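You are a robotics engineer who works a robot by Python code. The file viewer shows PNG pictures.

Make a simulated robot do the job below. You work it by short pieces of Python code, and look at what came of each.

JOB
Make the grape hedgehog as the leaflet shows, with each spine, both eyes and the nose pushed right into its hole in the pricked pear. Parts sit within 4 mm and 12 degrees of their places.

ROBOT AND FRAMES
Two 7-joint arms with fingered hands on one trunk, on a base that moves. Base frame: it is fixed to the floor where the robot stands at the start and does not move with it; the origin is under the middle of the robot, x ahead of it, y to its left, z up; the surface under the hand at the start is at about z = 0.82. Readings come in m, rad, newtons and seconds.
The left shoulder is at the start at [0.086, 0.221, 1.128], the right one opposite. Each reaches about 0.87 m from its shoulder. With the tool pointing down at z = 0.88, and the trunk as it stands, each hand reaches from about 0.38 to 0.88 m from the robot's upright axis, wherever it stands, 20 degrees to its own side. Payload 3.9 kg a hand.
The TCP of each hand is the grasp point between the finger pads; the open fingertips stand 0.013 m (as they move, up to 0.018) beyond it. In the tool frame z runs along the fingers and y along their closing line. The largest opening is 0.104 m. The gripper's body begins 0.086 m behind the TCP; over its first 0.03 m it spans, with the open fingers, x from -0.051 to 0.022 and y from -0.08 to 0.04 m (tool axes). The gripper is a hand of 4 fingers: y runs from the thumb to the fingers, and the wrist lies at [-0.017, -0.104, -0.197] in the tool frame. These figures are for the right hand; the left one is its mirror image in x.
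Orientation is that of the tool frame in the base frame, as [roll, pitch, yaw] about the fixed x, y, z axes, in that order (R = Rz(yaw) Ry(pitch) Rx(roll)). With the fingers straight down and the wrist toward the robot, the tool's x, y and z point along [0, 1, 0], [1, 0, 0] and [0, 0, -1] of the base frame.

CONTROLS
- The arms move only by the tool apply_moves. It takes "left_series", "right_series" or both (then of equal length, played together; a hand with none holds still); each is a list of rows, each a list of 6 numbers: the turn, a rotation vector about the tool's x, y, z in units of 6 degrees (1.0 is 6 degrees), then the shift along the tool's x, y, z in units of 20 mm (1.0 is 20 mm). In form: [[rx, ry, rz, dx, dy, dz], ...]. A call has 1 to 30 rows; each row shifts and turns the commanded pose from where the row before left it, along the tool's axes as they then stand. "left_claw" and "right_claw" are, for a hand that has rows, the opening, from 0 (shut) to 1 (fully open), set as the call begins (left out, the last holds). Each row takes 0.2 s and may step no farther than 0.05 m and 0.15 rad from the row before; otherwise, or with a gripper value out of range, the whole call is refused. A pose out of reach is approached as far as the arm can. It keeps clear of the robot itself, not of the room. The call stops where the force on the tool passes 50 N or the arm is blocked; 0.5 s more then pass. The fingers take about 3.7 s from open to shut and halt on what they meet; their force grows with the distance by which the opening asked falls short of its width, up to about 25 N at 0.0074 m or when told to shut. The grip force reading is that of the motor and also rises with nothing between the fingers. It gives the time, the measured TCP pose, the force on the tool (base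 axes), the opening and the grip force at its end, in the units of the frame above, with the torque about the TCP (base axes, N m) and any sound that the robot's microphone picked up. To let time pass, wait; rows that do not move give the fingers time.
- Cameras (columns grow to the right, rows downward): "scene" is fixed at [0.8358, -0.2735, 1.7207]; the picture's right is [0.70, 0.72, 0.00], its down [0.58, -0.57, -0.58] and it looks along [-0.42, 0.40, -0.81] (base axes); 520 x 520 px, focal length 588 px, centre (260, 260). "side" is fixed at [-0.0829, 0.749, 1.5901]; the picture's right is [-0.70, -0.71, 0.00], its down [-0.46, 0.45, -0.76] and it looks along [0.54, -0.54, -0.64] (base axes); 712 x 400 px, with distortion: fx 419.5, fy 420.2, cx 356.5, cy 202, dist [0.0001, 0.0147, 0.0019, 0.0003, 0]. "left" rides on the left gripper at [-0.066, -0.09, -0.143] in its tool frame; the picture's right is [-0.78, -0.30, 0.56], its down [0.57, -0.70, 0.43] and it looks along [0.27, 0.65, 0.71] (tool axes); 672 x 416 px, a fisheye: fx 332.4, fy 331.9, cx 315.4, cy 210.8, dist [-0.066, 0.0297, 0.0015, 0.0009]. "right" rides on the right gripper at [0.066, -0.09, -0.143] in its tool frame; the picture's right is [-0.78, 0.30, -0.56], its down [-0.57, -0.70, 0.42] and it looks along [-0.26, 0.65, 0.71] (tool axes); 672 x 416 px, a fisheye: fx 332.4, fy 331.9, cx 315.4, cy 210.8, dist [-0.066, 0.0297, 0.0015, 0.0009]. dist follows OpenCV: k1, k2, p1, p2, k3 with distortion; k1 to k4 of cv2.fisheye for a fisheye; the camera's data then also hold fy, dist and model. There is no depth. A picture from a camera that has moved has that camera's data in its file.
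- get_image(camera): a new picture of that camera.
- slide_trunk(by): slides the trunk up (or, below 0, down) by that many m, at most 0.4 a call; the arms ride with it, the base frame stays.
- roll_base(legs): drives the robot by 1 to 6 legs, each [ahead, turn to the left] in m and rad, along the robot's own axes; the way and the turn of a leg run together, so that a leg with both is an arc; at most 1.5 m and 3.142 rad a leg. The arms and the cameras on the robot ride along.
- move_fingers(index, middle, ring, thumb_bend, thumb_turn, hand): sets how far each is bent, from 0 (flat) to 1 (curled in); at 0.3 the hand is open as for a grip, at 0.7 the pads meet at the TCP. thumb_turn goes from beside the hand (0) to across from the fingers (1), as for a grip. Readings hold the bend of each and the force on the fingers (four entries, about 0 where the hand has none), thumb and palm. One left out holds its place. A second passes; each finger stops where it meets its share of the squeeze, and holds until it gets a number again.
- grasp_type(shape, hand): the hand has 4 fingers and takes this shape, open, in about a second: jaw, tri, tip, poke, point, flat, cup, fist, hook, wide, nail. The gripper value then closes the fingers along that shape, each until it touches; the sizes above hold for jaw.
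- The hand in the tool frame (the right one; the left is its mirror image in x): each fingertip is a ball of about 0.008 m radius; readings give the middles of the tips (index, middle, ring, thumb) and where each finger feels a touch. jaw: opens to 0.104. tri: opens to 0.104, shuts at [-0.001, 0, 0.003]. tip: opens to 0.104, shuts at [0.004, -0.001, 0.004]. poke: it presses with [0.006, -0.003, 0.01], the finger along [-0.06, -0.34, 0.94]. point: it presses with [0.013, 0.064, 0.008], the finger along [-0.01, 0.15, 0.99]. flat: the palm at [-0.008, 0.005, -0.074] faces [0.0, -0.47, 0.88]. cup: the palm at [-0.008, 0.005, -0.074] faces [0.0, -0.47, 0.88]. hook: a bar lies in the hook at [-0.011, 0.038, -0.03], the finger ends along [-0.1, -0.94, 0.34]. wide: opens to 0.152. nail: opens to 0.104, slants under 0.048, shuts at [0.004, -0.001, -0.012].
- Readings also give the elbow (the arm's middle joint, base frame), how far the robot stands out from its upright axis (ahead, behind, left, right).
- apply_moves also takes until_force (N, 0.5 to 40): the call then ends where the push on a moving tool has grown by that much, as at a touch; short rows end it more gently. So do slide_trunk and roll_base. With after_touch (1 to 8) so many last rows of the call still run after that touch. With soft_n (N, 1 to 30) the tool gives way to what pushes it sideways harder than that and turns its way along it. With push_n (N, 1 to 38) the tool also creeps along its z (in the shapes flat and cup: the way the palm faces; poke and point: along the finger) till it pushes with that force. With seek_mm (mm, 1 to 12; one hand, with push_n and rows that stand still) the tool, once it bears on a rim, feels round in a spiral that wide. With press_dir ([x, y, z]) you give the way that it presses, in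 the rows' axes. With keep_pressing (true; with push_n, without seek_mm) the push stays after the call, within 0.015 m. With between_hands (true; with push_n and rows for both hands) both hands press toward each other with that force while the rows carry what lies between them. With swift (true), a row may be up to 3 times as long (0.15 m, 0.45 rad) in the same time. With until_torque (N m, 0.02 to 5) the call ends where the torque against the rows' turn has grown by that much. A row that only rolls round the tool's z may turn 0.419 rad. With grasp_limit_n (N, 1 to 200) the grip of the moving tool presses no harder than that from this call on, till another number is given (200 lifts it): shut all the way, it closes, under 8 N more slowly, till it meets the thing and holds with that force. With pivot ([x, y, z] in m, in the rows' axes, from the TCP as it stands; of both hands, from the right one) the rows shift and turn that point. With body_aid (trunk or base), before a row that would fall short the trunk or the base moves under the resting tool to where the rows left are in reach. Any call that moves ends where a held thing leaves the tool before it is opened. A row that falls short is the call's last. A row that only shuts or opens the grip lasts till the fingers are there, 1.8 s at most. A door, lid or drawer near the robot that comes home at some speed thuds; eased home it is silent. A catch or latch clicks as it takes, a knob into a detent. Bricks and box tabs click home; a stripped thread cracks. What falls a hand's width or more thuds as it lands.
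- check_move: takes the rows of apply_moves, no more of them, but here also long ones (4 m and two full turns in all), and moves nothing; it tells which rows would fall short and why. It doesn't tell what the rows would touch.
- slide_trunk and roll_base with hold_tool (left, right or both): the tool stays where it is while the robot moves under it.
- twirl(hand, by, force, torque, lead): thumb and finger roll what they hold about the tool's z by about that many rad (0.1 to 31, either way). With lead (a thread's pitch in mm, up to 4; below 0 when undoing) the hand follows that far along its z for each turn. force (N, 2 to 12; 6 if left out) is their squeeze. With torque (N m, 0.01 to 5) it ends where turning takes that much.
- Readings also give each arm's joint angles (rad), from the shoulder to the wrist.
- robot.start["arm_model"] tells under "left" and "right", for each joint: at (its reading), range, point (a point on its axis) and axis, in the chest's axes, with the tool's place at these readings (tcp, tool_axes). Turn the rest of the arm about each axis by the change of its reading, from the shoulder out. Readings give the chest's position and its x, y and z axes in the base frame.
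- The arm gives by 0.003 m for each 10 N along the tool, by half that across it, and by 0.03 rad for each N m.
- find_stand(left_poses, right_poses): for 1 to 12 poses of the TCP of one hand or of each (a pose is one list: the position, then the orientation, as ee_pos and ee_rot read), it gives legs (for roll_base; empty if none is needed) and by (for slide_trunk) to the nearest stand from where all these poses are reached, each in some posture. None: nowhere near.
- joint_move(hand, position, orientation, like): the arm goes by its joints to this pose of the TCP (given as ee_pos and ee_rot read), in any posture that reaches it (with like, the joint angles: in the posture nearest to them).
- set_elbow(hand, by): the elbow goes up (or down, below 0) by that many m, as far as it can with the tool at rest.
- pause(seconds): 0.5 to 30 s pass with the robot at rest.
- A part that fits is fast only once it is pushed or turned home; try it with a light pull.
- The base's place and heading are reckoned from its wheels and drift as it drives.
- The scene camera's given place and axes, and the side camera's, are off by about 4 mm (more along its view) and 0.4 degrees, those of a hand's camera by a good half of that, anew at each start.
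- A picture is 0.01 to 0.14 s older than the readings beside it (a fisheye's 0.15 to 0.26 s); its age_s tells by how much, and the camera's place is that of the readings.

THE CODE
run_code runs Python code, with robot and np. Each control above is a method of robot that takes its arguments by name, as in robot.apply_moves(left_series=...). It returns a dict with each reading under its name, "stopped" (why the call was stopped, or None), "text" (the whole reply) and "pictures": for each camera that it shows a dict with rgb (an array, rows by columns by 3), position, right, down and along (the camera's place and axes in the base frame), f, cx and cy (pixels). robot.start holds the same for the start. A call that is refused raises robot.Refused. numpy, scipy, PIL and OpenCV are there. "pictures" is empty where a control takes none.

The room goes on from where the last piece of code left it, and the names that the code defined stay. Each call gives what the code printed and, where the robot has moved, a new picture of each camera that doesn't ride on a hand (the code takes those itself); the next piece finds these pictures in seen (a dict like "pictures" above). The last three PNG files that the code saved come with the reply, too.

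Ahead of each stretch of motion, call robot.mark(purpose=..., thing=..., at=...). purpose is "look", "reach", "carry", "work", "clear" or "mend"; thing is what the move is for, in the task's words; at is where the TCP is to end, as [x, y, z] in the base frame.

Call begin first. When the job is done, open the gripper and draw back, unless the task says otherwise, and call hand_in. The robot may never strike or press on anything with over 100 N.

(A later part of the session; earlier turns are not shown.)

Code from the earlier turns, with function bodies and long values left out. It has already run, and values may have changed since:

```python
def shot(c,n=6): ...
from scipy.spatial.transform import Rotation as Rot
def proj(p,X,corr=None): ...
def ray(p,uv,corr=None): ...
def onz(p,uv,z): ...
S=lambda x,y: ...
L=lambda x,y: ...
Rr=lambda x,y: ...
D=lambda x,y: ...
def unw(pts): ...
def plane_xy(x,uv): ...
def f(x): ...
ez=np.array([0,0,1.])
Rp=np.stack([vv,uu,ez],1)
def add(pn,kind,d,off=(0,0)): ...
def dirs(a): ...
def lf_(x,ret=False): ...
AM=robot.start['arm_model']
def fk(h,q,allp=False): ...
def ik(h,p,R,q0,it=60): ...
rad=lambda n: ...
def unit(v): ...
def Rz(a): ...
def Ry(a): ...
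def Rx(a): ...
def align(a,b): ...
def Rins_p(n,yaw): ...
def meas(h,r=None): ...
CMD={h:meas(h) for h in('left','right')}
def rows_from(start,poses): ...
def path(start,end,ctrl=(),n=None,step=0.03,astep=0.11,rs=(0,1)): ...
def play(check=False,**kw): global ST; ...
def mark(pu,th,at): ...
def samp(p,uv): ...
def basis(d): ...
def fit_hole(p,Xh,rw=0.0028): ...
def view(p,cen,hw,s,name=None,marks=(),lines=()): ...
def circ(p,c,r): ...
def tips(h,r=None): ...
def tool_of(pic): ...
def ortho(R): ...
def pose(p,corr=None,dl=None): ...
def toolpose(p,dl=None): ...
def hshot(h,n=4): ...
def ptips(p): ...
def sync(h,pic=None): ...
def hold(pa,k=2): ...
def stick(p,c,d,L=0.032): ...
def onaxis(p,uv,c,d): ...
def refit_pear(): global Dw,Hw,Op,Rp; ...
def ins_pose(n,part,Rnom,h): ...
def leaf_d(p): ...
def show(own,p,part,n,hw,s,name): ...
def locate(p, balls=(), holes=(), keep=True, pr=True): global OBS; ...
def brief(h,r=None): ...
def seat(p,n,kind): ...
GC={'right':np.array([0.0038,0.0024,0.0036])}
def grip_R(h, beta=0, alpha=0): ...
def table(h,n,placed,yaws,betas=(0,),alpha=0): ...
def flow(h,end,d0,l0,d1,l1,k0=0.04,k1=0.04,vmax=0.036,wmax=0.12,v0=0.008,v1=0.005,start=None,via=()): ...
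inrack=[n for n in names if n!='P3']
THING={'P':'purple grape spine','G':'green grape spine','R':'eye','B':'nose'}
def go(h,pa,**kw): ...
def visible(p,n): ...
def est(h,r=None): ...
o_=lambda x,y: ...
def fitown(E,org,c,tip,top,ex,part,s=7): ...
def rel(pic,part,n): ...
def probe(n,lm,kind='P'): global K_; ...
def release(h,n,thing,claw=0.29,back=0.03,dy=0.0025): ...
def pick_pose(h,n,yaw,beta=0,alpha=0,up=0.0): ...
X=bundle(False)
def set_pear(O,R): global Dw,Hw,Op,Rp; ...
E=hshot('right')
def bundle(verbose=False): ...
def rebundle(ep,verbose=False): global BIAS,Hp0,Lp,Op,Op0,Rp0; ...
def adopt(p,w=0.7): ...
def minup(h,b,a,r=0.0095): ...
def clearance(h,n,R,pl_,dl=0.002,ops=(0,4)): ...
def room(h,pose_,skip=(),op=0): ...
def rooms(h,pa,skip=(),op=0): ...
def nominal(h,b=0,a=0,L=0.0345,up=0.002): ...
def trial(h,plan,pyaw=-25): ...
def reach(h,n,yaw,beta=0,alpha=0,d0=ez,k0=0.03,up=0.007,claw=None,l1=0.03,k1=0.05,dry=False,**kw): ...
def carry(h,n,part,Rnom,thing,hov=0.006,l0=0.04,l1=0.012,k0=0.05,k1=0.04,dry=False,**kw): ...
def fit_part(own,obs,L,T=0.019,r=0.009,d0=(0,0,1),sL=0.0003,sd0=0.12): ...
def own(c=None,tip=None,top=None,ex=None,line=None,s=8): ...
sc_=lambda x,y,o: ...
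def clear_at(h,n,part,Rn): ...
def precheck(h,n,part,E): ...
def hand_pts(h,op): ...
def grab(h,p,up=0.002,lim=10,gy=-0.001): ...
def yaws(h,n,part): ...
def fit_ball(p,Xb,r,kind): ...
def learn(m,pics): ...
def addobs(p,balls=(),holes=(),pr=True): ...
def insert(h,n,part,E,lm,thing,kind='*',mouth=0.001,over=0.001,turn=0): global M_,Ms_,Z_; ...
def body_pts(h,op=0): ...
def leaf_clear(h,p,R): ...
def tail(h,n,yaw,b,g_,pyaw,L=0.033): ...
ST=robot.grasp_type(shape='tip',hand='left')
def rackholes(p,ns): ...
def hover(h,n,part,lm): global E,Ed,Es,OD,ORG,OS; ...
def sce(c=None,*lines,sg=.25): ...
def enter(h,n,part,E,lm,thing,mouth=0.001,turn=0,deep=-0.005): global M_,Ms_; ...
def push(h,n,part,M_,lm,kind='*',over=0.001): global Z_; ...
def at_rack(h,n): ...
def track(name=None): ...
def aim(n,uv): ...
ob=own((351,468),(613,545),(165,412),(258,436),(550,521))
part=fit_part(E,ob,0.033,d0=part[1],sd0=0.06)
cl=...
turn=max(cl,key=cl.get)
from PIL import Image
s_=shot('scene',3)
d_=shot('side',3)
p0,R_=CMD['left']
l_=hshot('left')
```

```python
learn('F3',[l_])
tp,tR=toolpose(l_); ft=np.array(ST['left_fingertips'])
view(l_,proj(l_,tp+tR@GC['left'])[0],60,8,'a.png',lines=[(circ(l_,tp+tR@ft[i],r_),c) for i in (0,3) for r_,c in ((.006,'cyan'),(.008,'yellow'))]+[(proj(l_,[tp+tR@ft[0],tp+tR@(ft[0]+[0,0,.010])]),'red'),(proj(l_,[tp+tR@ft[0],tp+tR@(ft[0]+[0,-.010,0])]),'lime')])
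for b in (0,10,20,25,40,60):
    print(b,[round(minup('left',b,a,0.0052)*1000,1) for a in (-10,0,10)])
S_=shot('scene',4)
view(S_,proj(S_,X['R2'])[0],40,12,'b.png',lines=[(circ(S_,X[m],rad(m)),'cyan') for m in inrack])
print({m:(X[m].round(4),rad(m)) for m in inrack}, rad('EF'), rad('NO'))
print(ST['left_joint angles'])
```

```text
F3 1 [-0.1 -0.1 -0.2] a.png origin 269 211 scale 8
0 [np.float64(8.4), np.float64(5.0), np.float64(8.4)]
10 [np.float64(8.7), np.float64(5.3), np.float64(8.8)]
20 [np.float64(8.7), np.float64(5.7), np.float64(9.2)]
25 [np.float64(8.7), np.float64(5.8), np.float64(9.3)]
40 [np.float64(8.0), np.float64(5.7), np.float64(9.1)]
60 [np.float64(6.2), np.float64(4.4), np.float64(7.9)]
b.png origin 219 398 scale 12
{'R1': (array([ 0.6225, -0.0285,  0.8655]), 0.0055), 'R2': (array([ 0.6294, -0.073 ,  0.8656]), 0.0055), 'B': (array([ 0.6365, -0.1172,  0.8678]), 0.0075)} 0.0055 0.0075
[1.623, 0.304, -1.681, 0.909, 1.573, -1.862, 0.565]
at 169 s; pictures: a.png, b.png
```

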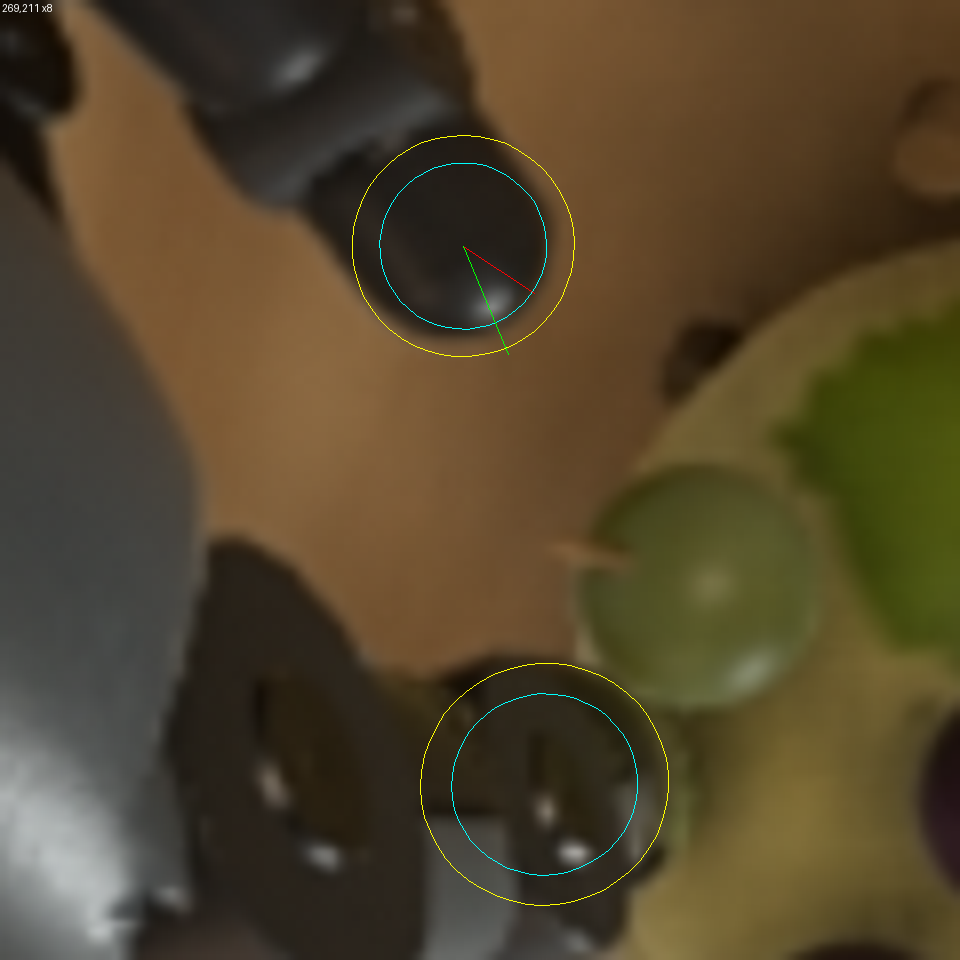

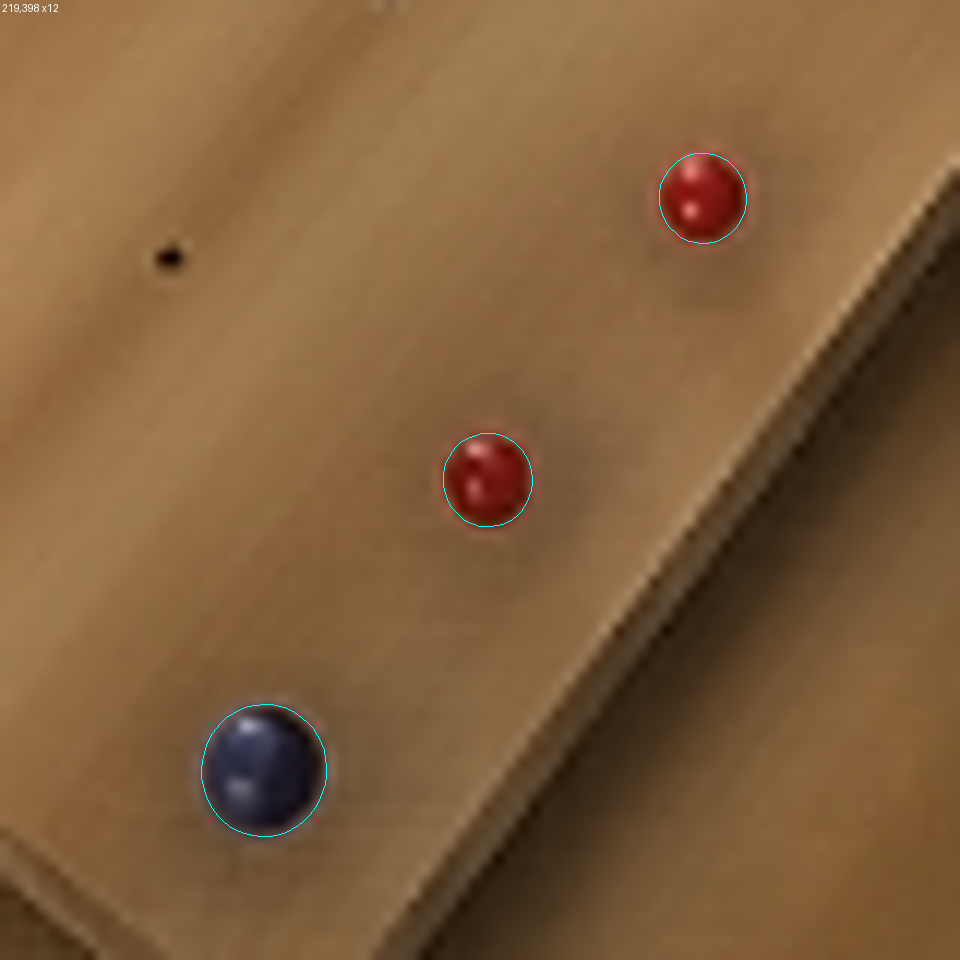

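```python
h='left'; q0=ST['left_joint angles']; rg=np.array(AM[h]['range'])
for n in ('EF','EN'):
    for b in (10,15,20,25):
        out=[]
        for yaw in (-45,-30,-15,0,15):
            pt=nominal(h,b,0,L=0.019,up=0.0055); Rn=Rp@Rins_p(n,yaw)@grip_R(h,b).T
            ps=[ins_pose(n,pt,Rn,z) for z in (0.015,0.005,-0.005,-0.0135)]
            rm=rooms(h,ps,op=4); q,e,m=ik(h,*ps[-1],q0,60); j=np.argmin(np.minimum(q-rg[:,0],rg[:,1]-q))
            out.append(f"{yaw}: s{rm['spines']:.0f} L{rm['leaf']:.0f} b{rm['board']:.0f} m{m:.2f}j{j+1}{'!' if e>.002 else ''}")
        print(n,b,' | '.join(out))
for py in (-25,-40,-55,-70):
    p,R=pick_pose(h,'R1',py,20,0,0.006); q,e,m=ik(h,p,R,q0,60); Rn=Rp@Rins_p('EF',-15)@grip_R(h,20).T
    print(py,q.round(2),round(e,4),round(m,2),'turn from here',np.degrees(Rot.from_matrix(CMD[h][1].T@R).magnitude()).round(),'to EF',np.degrees(Rot.from_matrix(Rn.T@R).magnitude()).round())
```

```text
EF 10 -45: s5 L-29 b34 m0.73j4 | -30: s12 L-7 b32 m0.70j4 | -15: s19 L16 b31 m0.69j6 | 0: s15 L35 b30 m0.57j6 | 15: s10 L52 b29 m0.45j6
EF 15 -45: s4 L-14 b34 m0.67j4 | -30: s11 L8 b32 m0.66j4 | -15: s18 L29 b31 m0.66j6 | 0: s13 L49 b29 m0.54j6 | 15: s9 L59 b29 m0.42j6
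EF 20 -45: s3 L-1 b34 m0.61j4 | -30: s10 L21 b32 m0.63j4 | -15: s17 L43 b31 m0.64j6 | 0: s12 L62 b29 m0.51j6 | 15: s8 L62 b29 m0.39j6
EF 25 -45: s2 L12 b35 m0.56j4 | -30: s9 L34 b33 m0.59j4 | -15: s15 L56 b30 m0.62j6 | 0: s10 L69 b29 m0.48j6 | 15: s6 L65 b29 m0.36j6
EN 10 -45: s3 L54 b29 m0.20j4 | -30: s6 L49 b28 m0.16j4 | -15: s11 L45 b28 m0.14j4 | 0: s18 L41 b28 m0.14j4 | 15: s14 L40 b29 m0.16j4
EN 15 -45: s3 L56 b29 m0.20j4 | -30: s5 L52 b28 m0.17j4 | -15: s10 L50 b28 m0.16j4 | 0: s17 L46 b28 m0.17j4 | 15: s12 L45 b29 m0.14j6
EN 20 -45: s2 L59 b26 m0.21j4 | -30: s5 L56 b28 m0.19j4 | -15: s8 L54 b28 m0.19j4 | 0: s15 L51 b28 m0.20j4 | 15: s11 L50 b29 m0.03j6
EN 25 -45: s2 L63 b13 m0.23j4 | -30: s4 L60 b28 m0.22j4 | -15: s6 L58 b28 m0.23j4 | 0: s13 L56 b28 m0.10j6 | 15: s10 L54 b29 m0.00j6!
-25 [ 1.58  0.51 -1.68  1.65  0.82 -1.43  1.52] 0.0 0.58 turn from here 58.0 to EF 41.0
-40 [ 1.46  0.61 -1.59  1.74  0.67 -1.29  1.29] 0.0 0.71 turn from here 61.0 to EF 47.0
-55 [ 1.37  0.71 -1.52  1.8   0.6  -1.12  1.04] 0.0 0.71 turn from here 68.0 to EF 56.0
-70 [ 1.3   0.78 -1.46  1.83  0.64 -0.91  0.76] 0.0 0.68 turn from here 76.0 to EF 67.0
at 169 s; pictures: none, as the robot has not moved
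```

```python
for py in (-25,-35,-45,-55): trial('left',[('R1','EF',-15,15),('R2','EN',0,15)],py)
pa=reach('left','R1',-35,15,0,d0=unit(Dw['F3']+ez*0.3),k0=0.02,up=0.011,l1=0.015,k1=0.03,dry=True); print(play(left=pa,check=True))
```

```text
[('R1', 'EF', -15, 15), ('R2', 'EN', 0, 15)] every row is in reach
[('R1', 'EF', -15, 15), ('R2', 'EN', 0, 15)] every row is in reach
[('R1', 'EF', -15, 15), ('R2', 'EN', 0, 15)] every row is in reach
[('R1', 'EF', -15, 15), ('R2', 'EN', 0, 15)] every row is in reach
12 [0.903, 0.907, 0.909, 0.91, 0.911, 0.911, 0.91, 0.908, 0.903, 0.893, 0.883, 0.877] {'board': 31.6, 'rack': 5.6, 'parts': 27.4, 'spines': 19.0, 'leaf': 196.4}
every row is in reach
left fingertips at the last pose, as now bent (base frame): [[0.643, -0.037, 0.876], [0.619, -0.025, 0.928], [0.618, -0.008, 0.941], [0.605, -0.021, 0.877]]
at 169 s; pictures: scene, side
```

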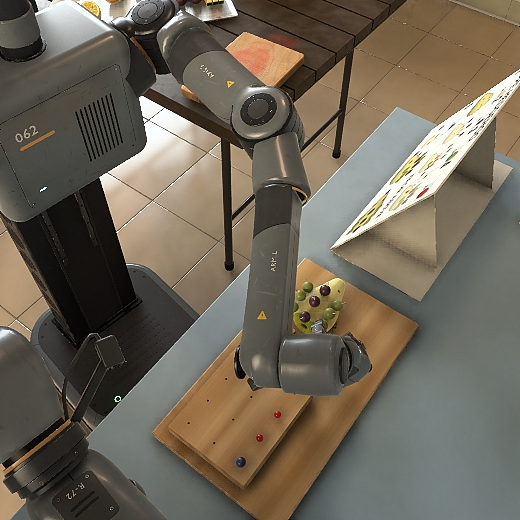

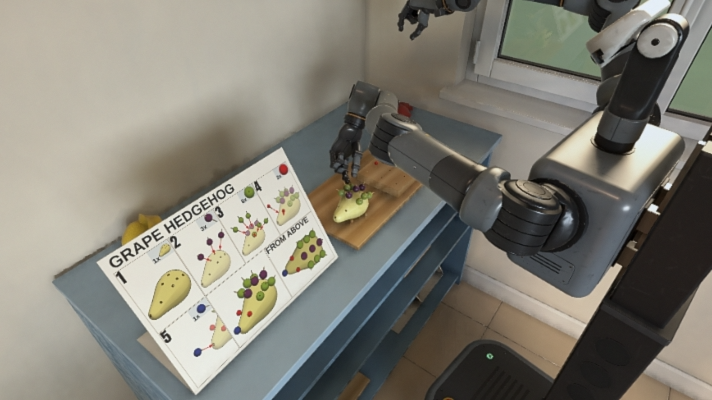

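```python
Q=reach('left','R1',-30,15,0,d0=unit(Dw['F3']+ez*0.3),k0=0.02,up=0.011,l1=0.015,k1=0.03,claw=0.19)
track('b.png');
```

```text
12 [0.903, 0.907, 0.909, 0.91, 0.911, 0.911, 0.91, 0.908, 0.902, 0.893, 0.883, 0.877] {'board': 31.6, 'rack': 5.6, 'parts': 29.5, 'spines': 19.0, 'leaf': 196.4}
left t 171.9 stop None pos [ 0.6249 -0.0251  0.8808] err(tool) mm [0.7 1.3 0.4] rot [ 0.6  0.  -0.3] Ftool [0.  0.  0.8] w 0.0191 gf 0.1 [0.0, 0.0, 0.0, 0.0, 0.0, 0.0] tips [-0.0085, 0.0173, 0.0034] [0.0004, -0.0191, 0.0032]
R1 [-0.09  0.05] 5.12 1.0 | R2 [-0.12  0.19] 5.16 1.0 | B [0.03 0.1 ] 7.37 0.99 | hG3 [-0.43  0.55] 0.14 | hG4 [-0.   -0.25] 0.06 | hG5 [ 0.3 -0.1] 0.24 | hG6 [-0.03 -0.13] 0.26 | hP1 [ 0.05 -0.05] 0.2 | hP2 [ 0.43 -0.78] 0.21 | 
dl [ 0.3 -0.1 -0.1  0.3 -1.4 -1. ]
part in tool - GC (mm) [-1.8 -4.3  9.6]
a.png origin 239 181 scale 5
pear moved [-0.7  5.  -0. ] ['EF', 'cM1', 'cM2', 'cM3', 'cN1', 'cN3', 'cF1', 'cF2', 'cF3'] 0.79
b.png origin 272 245 scale 9
at 172 s; pictures: scene, side, a.png, b.png
```

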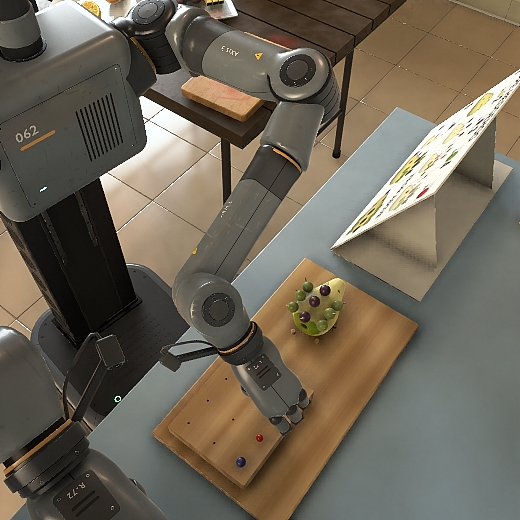

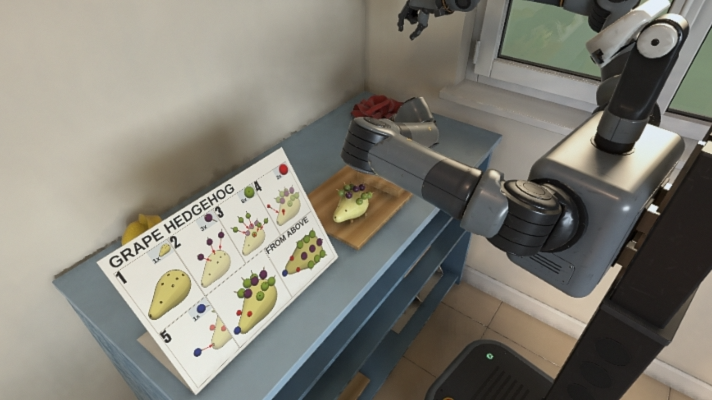

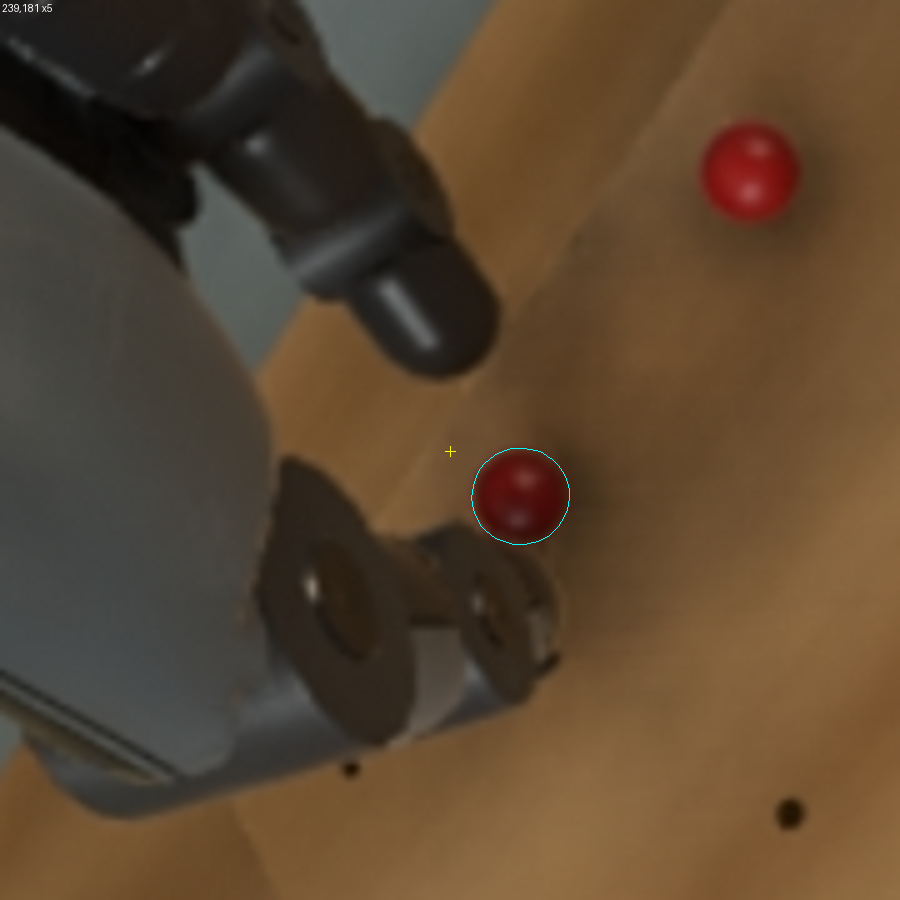

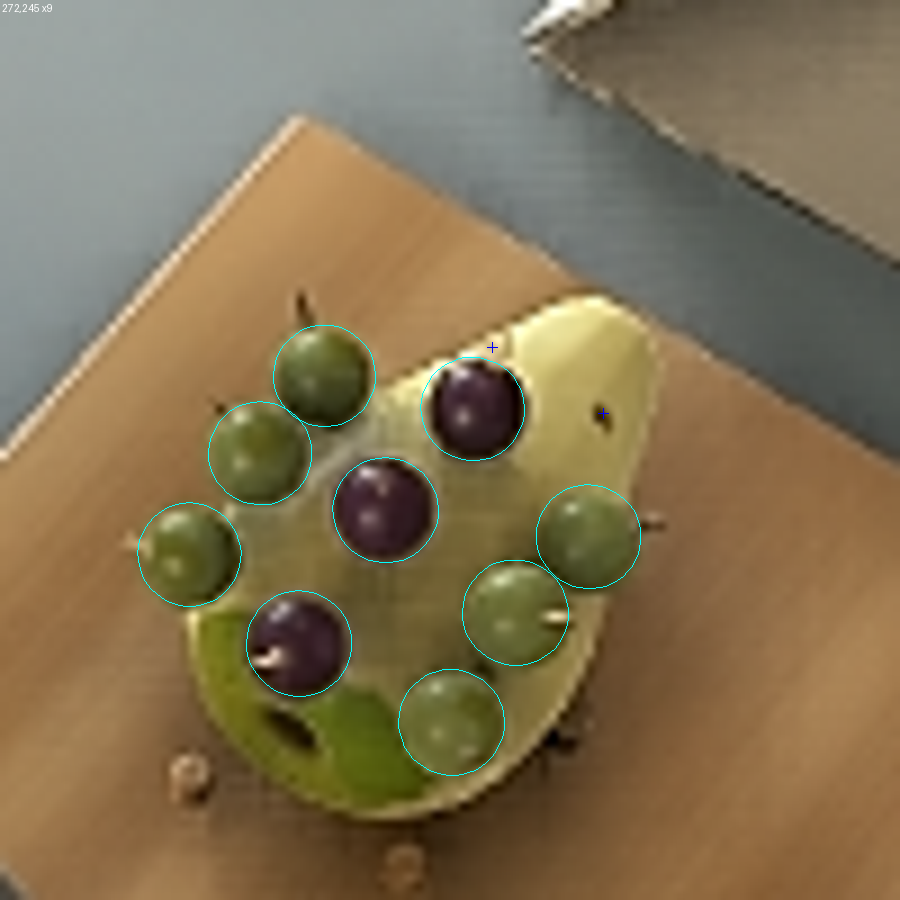

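```python
h='left'; sync(h,Q); R=CMD[h][1]; g_=np.array([-0.0039,-0.001,0.0034])
play(left=[(Q['Xe']+ez*u-R@g_,R) for u in (0.0075,0.0055,0.0042)],until_force=1.2)
P_=at_rack('left','R1'); tp,tR=toolpose(P_); ft=np.array(ST['left_fingertips']); mid=(ft[0]+ft[3])/2
print('berry - mid, part frame',((tR.T@(P_['Xe']-tp)-mid)@grip_R(h,15)*1000).round(1), 'tips over rack',[round(((tp+tR@ft[i])[2]-0.8603)*1000,1) for i in (0,3)])
print(ST['text'])
```

```text
left t 172.8 stop None pos [ 0.624  -0.026   0.8761] err(tool) mm [ 0.2  0.6 -2. ] rot [-0.  -0.1  0.1] Ftool [ 0.   0.4 -0.7] w 0.0191 gf 0.0 [0.0, 0.0, 0.1, 0.1, 0.0, 0.0] tips [-0.0085, 0.0173, 0.0034] [0.0004, -0.0191, 0.0032]
R1 [-0.  -0.1] 5.12 1.0 | R2 [-0.16  0.07] 5.18 1.0 | B [0.33 0.12] 7.35 0.97 | hG3 [-0.57  0.73] 0.16 | hG4 [-0.   -0.01] 0.08 | hG5 [ 0.24 -0.17] 0.27 | hG6 [-0.15 -0.08] 0.32 | hP1 [ 0.03 -0.18] 0.2 | hP2 [ 0.49 -0.68] 0.1 | 
dl [-0.  -0.2  1.2  0.4  1.3  0.2]
part in tool - GC (mm) [-2.7 -3.   5.9]
a.png origin 239 181 scale 5
berry - mid, part frame [-1.1 -0.4  6.6] tips over rack [np.float64(11.6), np.float64(11.9)]
time_s: 172.8
left_ee_pos: [0.6248, -0.0254, 0.8769]
left_ee_rot: [3.082, -0.252, 1.474]
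left_force: [0.3, -0.2, 0.7]
left_wrist_torque: [0.0, -0.01, -0.02]
left_grip_width: 0.0191
left_finger_force: 0.0
left_shape: tip
left_bend: [0.63, 0.93, 0.95, 0.63, 1.0]
left_finger forces: [0.0, 0.0, 0.1, 0.1, 0.0, 0.0]
left_fingertips: [[-0.0085, 0.0173, 0.0034], [0.0107, -0.0042, -0.0456], [0.0297, -0.0069, -0.0538], [0.0004, -0.0191, 0.0032]]
left_joint angles: [1.616, 0.586, -1.717, 1.702, 0.86, -1.264, 1.504]
left_elbow: [0.3755, 0.2661, 1.1639]
right_ee_pos: [0.7419, -0.2807, 1.1688]
right_ee_rot: [2.706, -0.004, 1.567]
right_force: [0.5, 0.6, -0.3]
right_wrist_torque: [0.04, 0.01, -0.02]
right_grip_width: 0.0245
right_finger_force: 0.0
right_shape: tip
right_bend: [0.6, 0.93, 0.95, 0.6, 1.0]
right_finger forces: [0.0, 0.1, 0.0, 0.0, 0.0, 0.1]
right_fingertips: [[0.0088, 0.0199, 0.0055], [-0.0109, -0.0029, -0.0457], [-0.0302, -0.0068, -0.0542], [0.0007, -0.0226, 0.0029]]
right_joint angles: [2.183, 1.309, -2.105, 1.302, -1.381, 0.552, -2.676]
right_elbow: [0.2394, -0.408, 1.3054]
left joints allow a turn about the tool's z of: [2.094, -1.571]
trunk travel left (down, up): [-0.574, 0.366]
robot x, y, heading: [-0.0002, -0.0001, -0.003]
stands out: [0.774, 0.235, 0.334, 0.485]
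chest position: [0.0014, 0.0005, 1.1197]
chest axes: [[1.0, 0.0, -0.0003], [0.0, 1.0, 0.0002], [0.0003, -0.0002, 1.0]]
at 173 s; pictures: scene, side, a.png
```

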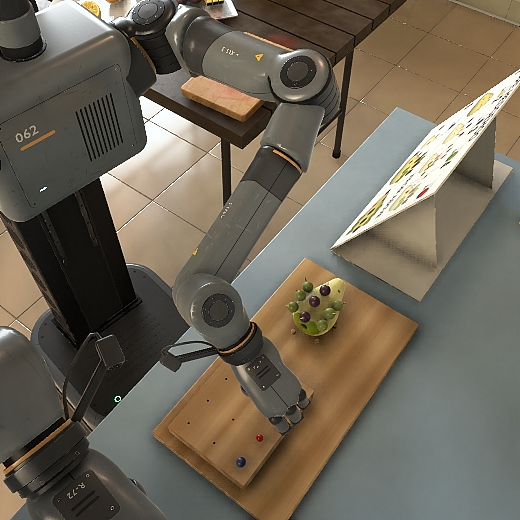

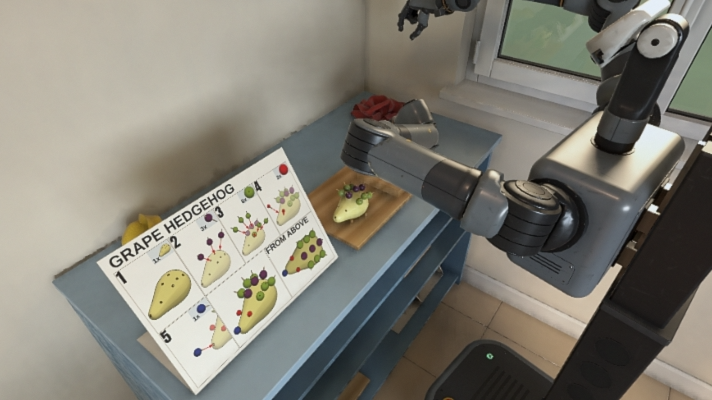

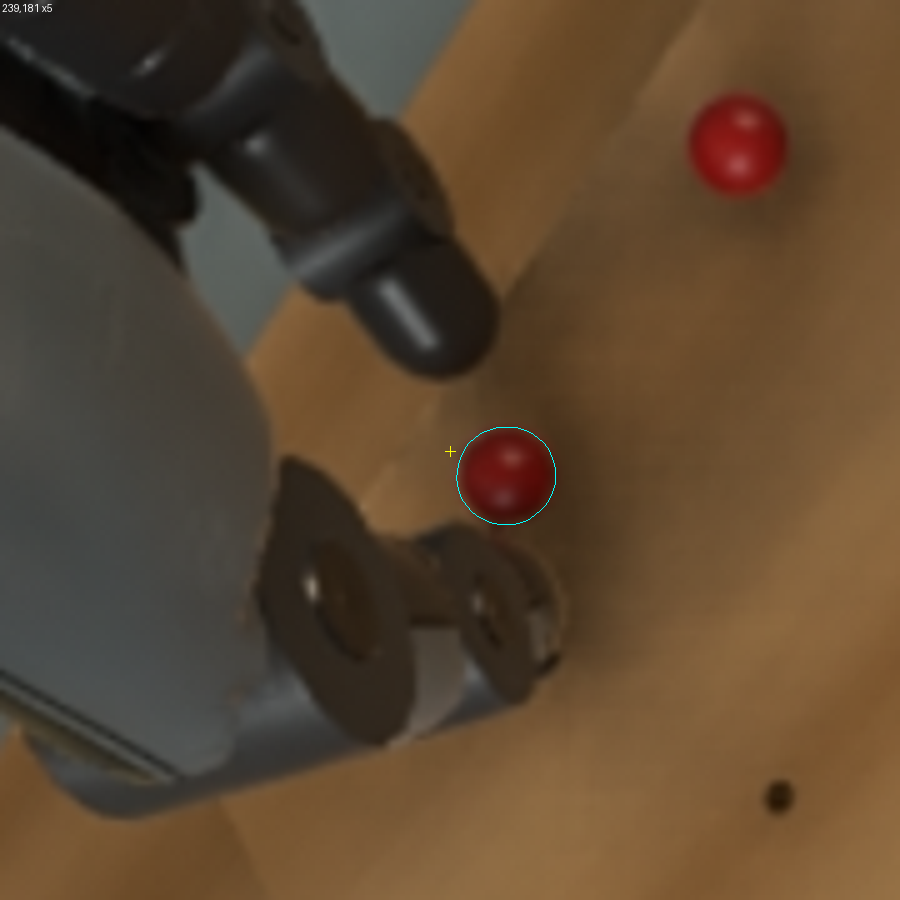

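```python
def berry(n,b):
    P_=at_rack('left',n); tp,tR=toolpose(P_); ft=np.array(ST['left_fingertips']); mid=(ft[0]+ft[3])/2
    print('berry - mid, part frame',((tR.T@(P_['Xe']-tp)-mid)@grip_R(h,b)*1000).round(1), 'tips over rack',[round(((tp+tR@ft[i])[2]-0.8603)*1000,1).item() for i in (0,3)],'cmd-act',((CMD['left'][0]-tp)*1000).round(1),P_['st']['left_force'],P_['st']['left_ee_pos'])
    return P_
P_=berry('R1',15)
```

```text
R1 [ 0.09 -0.07] 5.15 1.0 | R2 [-0.23  0.06] 5.16 1.0 | B [0.25 0.05] 7.36 1.0 | hG3 [-0.57  0.74] 0.15 | hG4 [0. 0.] 0.09 | hG5 [ 0.23 -0.2 ] 0.27 | hG6 [-0.15 -0.08] 0.32 | hP1 [ 0.04 -0.18] 0.2 | hP2 [ 0.51 -0.67] 0.09 | 
dl [ 0.1 -0.2  1.1  0.4  1.3  0.2]
part in tool - GC (mm) [-2.7 -3.1  5.9]
a.png origin 239 181 scale 5
berry - mid, part frame [-1.1 -0.5  6.6] tips over rack [11.6, 11.9] cmd-act [-0.8 -1.  -2.3] [0.3, -0.2, 0.7] [0.6248, -0.0254, 0.8769]
at 173 s; pictures: a.png
```

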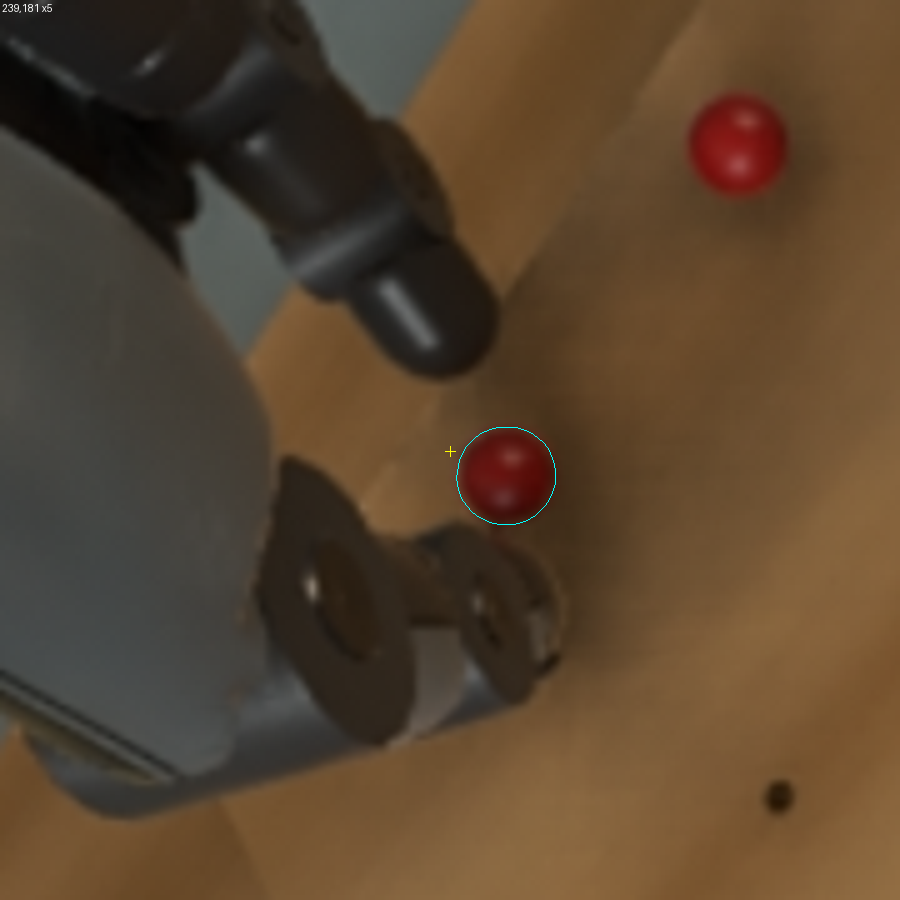

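```python
sync(h,P_); R=CMD[h][1]
play(left=hold([(P_['Xe']+ez*u-R@g_,R) for u in (0.0052,0.0038)],2),until_force=1.5)
print(ST['text'][:600])
P_=berry('R1',15)
```

```text
left t 173.8 stop stopped in row 2 (left hand): the force on the tool changed by as much as was asked; the commanded pose now lies on the row's line, as far along as the tool got pos [ 0.6234 -0.0264  0.8748] err(tool) mm [-0.3  0.  -1.3] rot [ 0.1 -0.   0. ] Ftool [-0.6 -0.4 -1. ] w 0.0187 gf 0.0 [0.1, 0.0, 0.0, 0.0, 0.7, 0.0] tips [-0.0085, 0.0173, 0.0034] [0.0004, -0.0191, 0.0032]
   ['left_touch: [-, -, -, [-0.004, -0.0221, 0.0123]]', "stopped in row 2 (left hand): the force on the tool changed by as much as was asked; the commanded pose now lies on the row's line, as far along as the tool got"]
time_s: 173.8
left_ee_pos: [0.6237, -0.0263, 0.8747]
left_ee_rot: [3.084, -0.252, 1.473]
left_force: [-0.5, -0.8, 0.8]
left_wrist_torque: [-0.01, 0.03, 0.01]
left_grip_width: 0.0187
left_finger_force: 0.0
left_shape: tip
left_bend: [0.63, 0.93, 0.95, 0.63, 1.0]
left_finger forces: [0.1, 0.0, 0.0, 0.0, 0.7, 0.0]
left_fingertips: [[-0.0085, 0.0173, 0.0034], [0.0107, -0.0042, -0.0456], [0.0297, -0.0069, -0.0538], [0.0004, -0.0191, 0.0032]]
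left_touch: [-, -, -, [-0.004, -0.0221, 0.0123]]
left_joint angles: [1.614, 0.585, -1.716, 1.7, 0.86, -1.265, 1.504]
left_elbow: [0.3749, 0.266, 1.1633]
right_
R1 [-0.03  0.09] 5.12 1.0 | R2 [-0.1   0.13] 5.15 1.0 | B [0.06 0.1 ] 7.34 0.93 | hG3 [-0.47  0.66] 0.15 | hG4 [-0.02 -0.13] 0.05 | hG5 [ 0.27 -0.14] 0.18 | hG6 [-0.06 -0.17] 0.31 | hP1 [ 0.07 -0.3 ] 0.21 | hP2 [ 0.43 -0.66] 0.08 | 
dl [ 0.3 -0.1  0.2 -0.3  0.1 -0.3]
part in tool - GC (mm) [-0.5 -1.9  4.6]
a.png origin 239 181 scale 5
berry - mid, part frame [0.9 0.1 4.7] tips over rack [9.7, 10.1] cmd-act [ 0.5  0.6 -0.8] [-0.5, -0.8, 0.8] [0.6237, -0.0263, 0.8747]
at 174 s; pictures: scene, side, a.png
```

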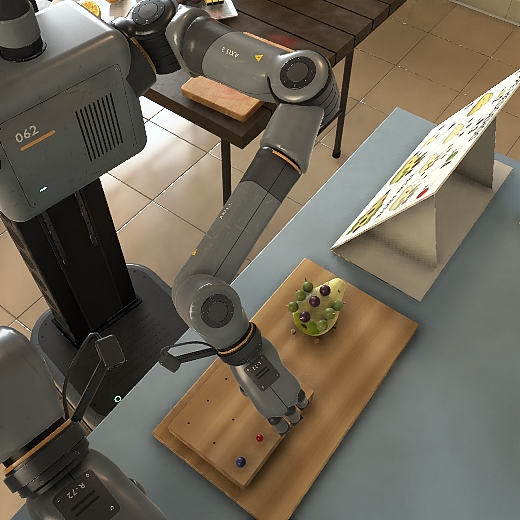

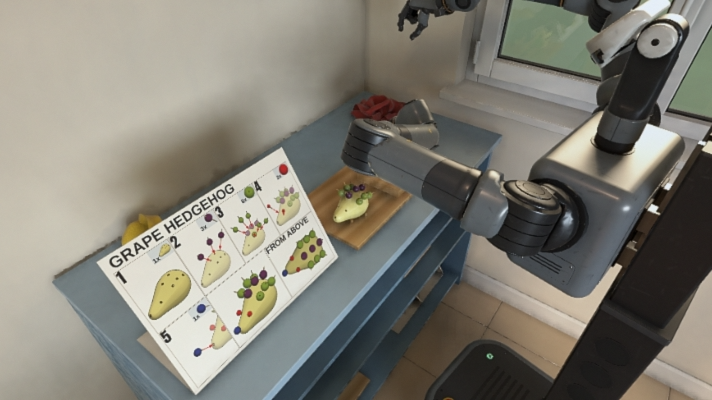

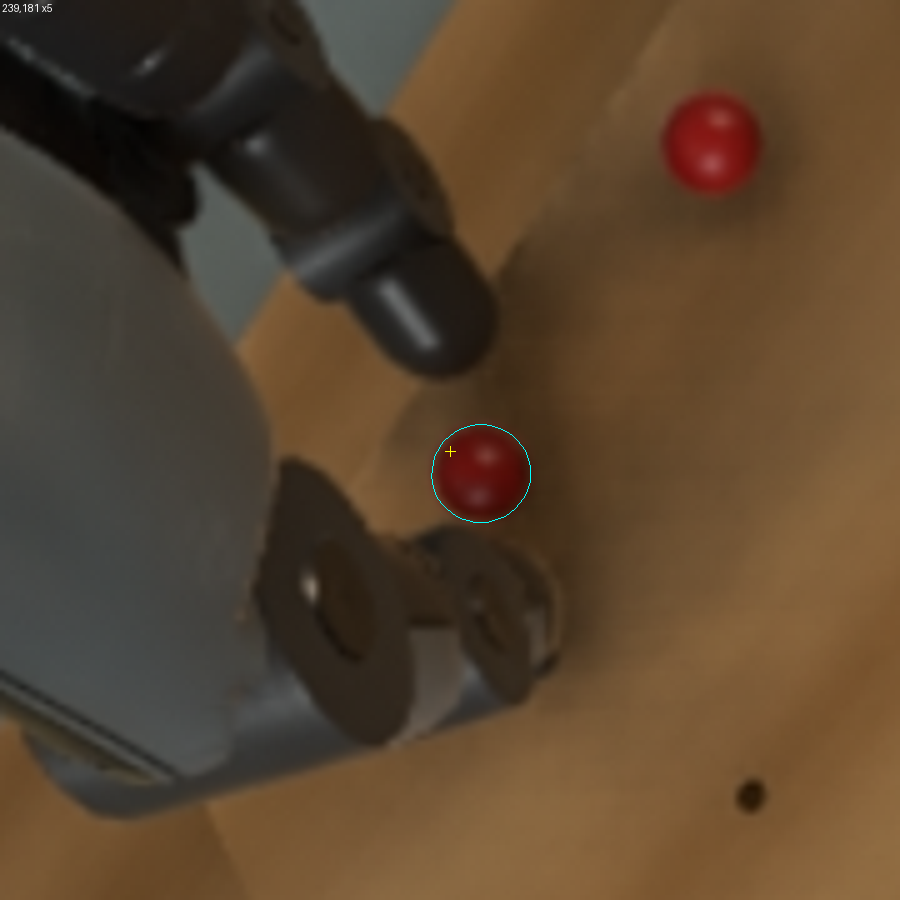

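```python
sync(h,P_); play(left=[CMD[h]]*2,left_claw=0,grasp_limit_n=7)
print(ST['text'][:560])
P2=hshot(h); tp,tR=toolpose(P2)
view(P2,proj(P2,tp+tR@GC[h])[0],50,9,'a.png');
```

```text
left t 175.3 stop None pos [ 0.623  -0.0266  0.8753] err(tool) mm [-0.1 -0.  -0.9] rot [-0.  0. -0.] Ftool [ 0.   0.2 -1.2] w 0.0012 gf 3.3 [5.0, 0.0, 0.0, 0.0, 4.2, 0.0] tips [-0.0064, 0.0084, 0.0037] [0.0009, -0.0081, 0.0035]
   ['left_touch: [[-0.0064, 0.0047, 0.0072], -, -, [-0.0016, -0.005, 0.0068]]']
time_s: 175.3
left_ee_pos: [0.6235, -0.0268, 0.8756]
left_ee_rot: [3.082, -0.252, 1.474]
left_force: [-0.1, -0.1, 2.0]
left_mean force: [0.1, -0.31, 1.21]
left_wrist_torque: [-0.02, -0.02, 0.0]
left_grip_width: 0.0012
left_finger_force: 3.3
left_shape: tip
left_bend: [0.69, 0.97, 0.99, 0.7, 1.0]
left_finger forces: [5.0, 0.0, 0.0, 0.0, 4.2, 0.0]
left_fingertips: [[-0.0064, 0.0084, 0.0037], [0.0111, -0.0032, -0.0507], [0.0295, -0.0072, -0.0599], [0.0009, -0.0081, 0.0035]]
left_touch: [[-0.0064, 0.0047, 0.0072], -, -, [-0.0016, -0.005, 0.0068]]
left_joint 
a.png origin 279 221 scale 9
at 175 s; pictures: scene, side, a.png
```

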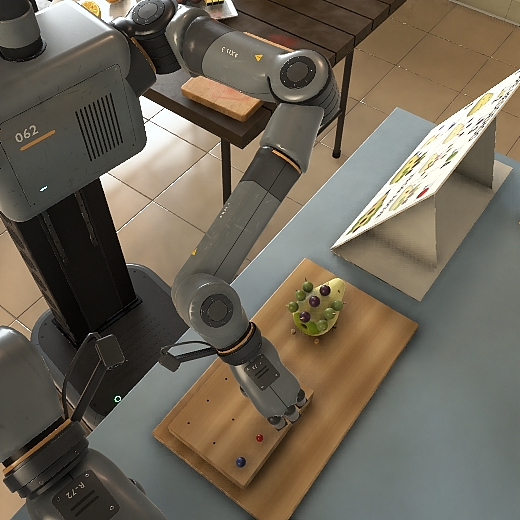

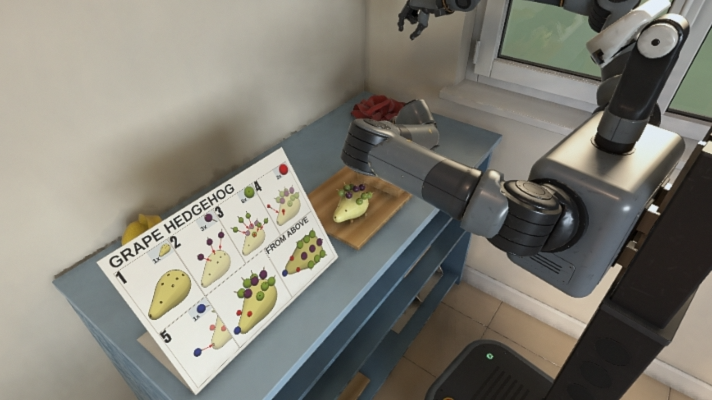

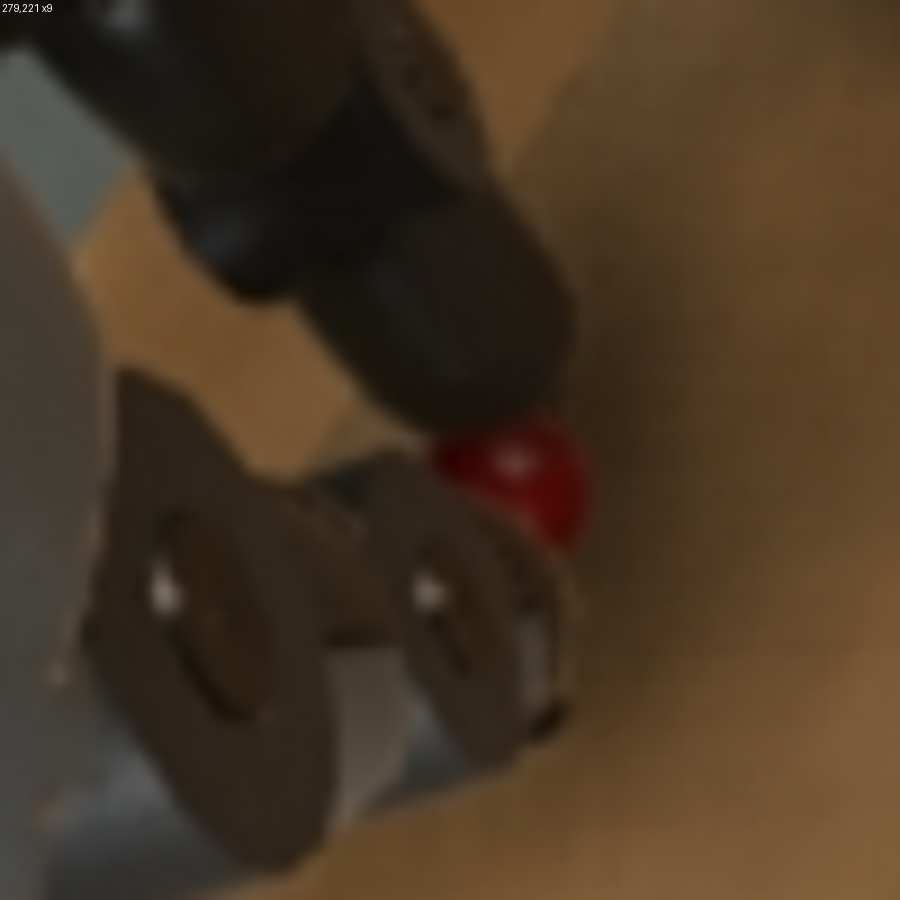

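```python
sync(h); R=CMD[h][1]; d_=R.T@(-ez); part=(np.array([-0.004,0.0,0.0082]),d_,0.019)
Rn=Rp@Rins_p('EF',-15)@grip_R(h,15).T
mark('carry',THING['R'],ins_pose('EF',part,Rn,0.006)[0])
p0=CMD[h][0]; play(left=hold([(p0+ez*z,R) for z in (0.003,0.007)],1))
print(ST['left_touch'])
P3=hshot(h); tp,tR=toolpose(P3)
view(P3,proj(P3,tp+tR@GC[h])[0],50,9,'a.png',lines=[(circ(P3,tp+tR@part[0],0.0053),'cyan')],marks=[(proj(P3,tp+tR@(part[0]+d_*.012))[0],'yellow')]);
```

```text
left t 176.4 stop stopped in row 3 (left hand): the held thing left the tool; the commanded pose is now the measured one pos [ 0.6237 -0.0253  0.882 ] err(tool) mm [1.2 0.5 0.6] rot [ 0.1 -0.  -0.1] Ftool [-0.6  0.4  0.4] w 0.0002 gf 7.0 [0.1, 0.0, 0.1, 0.1, 0.0, 0.0] tips [-0.0069, 0.0039, 0.0034] [0.0, -0.0049, 0.0024]
   ['stopped in row 3 (left hand): the held thing left the tool; the commanded pose is now the measured one']
Traceback (most recent call last):
  File "code92", line 5, in <module>
    print(ST['left_touch'])
          ~~^^^^^^^^^^^^^^
KeyError: 'left_touch'
at 176 s; pictures: scene, side
```

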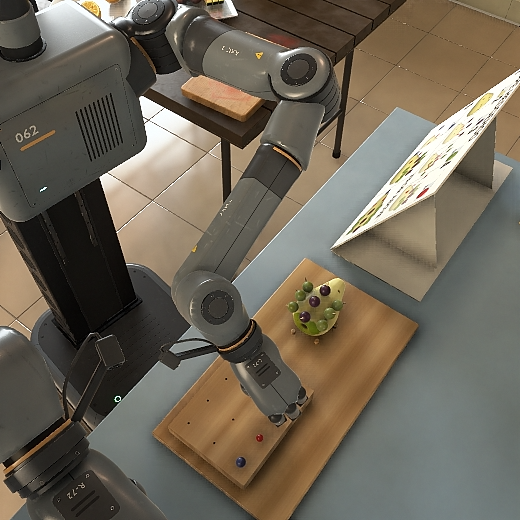

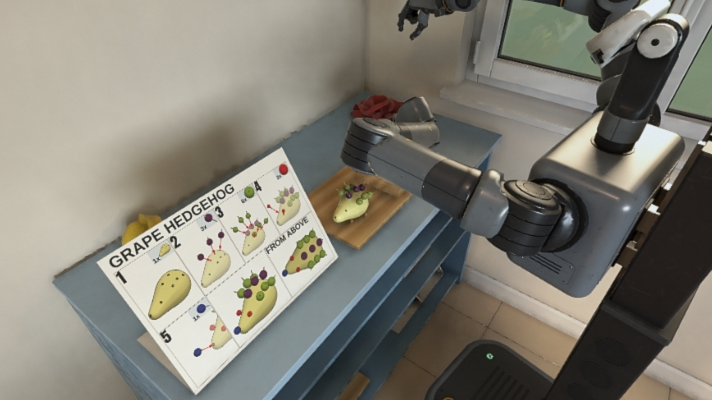

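```python
P3=hshot(h); locate(P3,['R2','B'],['hG3','hG4','hG5','hG6','hP1'],keep=False); tp,tR=toolpose(P3)
view(P3,proj(P3,tp+tR@GC[h])[0],60,8,'a.png',lines=[(circ(P3,X['R1'],0.0053),'cyan')]);
print(ST['text'][:700])
```

```text
R2 [-0.29  0.14] 5.21 1.0 | B [0.1  0.05] 7.37 0.97 | hG3 [-0.25  0.45] 0.18 | hG4 [ 0.07 -0.4 ] 0.04 | hG5 [0.21 0.03] 0.22 | hG6 [ 0.08 -0.2 ] 0.15 | hP1 [ 0.19 -0.21] 0.25 | 
dl [ 0.2 -0.  -0.3 -0.6 -0.1 -0.2]
a.png origin 269 211 scale 8
time_s: 176.4
left_ee_pos: [0.6246, -0.0251, 0.8821]
left_ee_rot: [3.083, -0.253, 1.477]
left_force: [0.4, -0.5, -0.5]
left_wrist_torque: [-0.02, 0.02, 0.01]
left_grip_width: 0.0002
left_finger_force: 7.0
left_shape: tip
left_bend: [0.71, 0.98, 1.0, 0.71, 1.0]
left_finger forces: [0.1, 0.0, 0.1, 0.1, 0.0, 0.0]
left_fingertips: [[-0.0069, 0.0039, 0.0034], [0.0106, -0.0025, -0.053], [0.0305, -0.0057, -0.0618], [0.0, -0.0049, 0.0024]]
left_joint angles: [1.621, 0.595, -1.705, 1.71, 0.871, -1.274, 1.496]
left_elbow: [0.3765, 0.2689, 1.1676]
right_ee_pos: [0.7418, -0.2806, 1.1689]
right_ee_rot: [2.706, -0.004, 1.567]
right_force: [0.3, -0.4, 0.5]
right_wrist_torque: [0.04, -0.02, 0.06]
right_grip
at 176 s; pictures: a.png
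```

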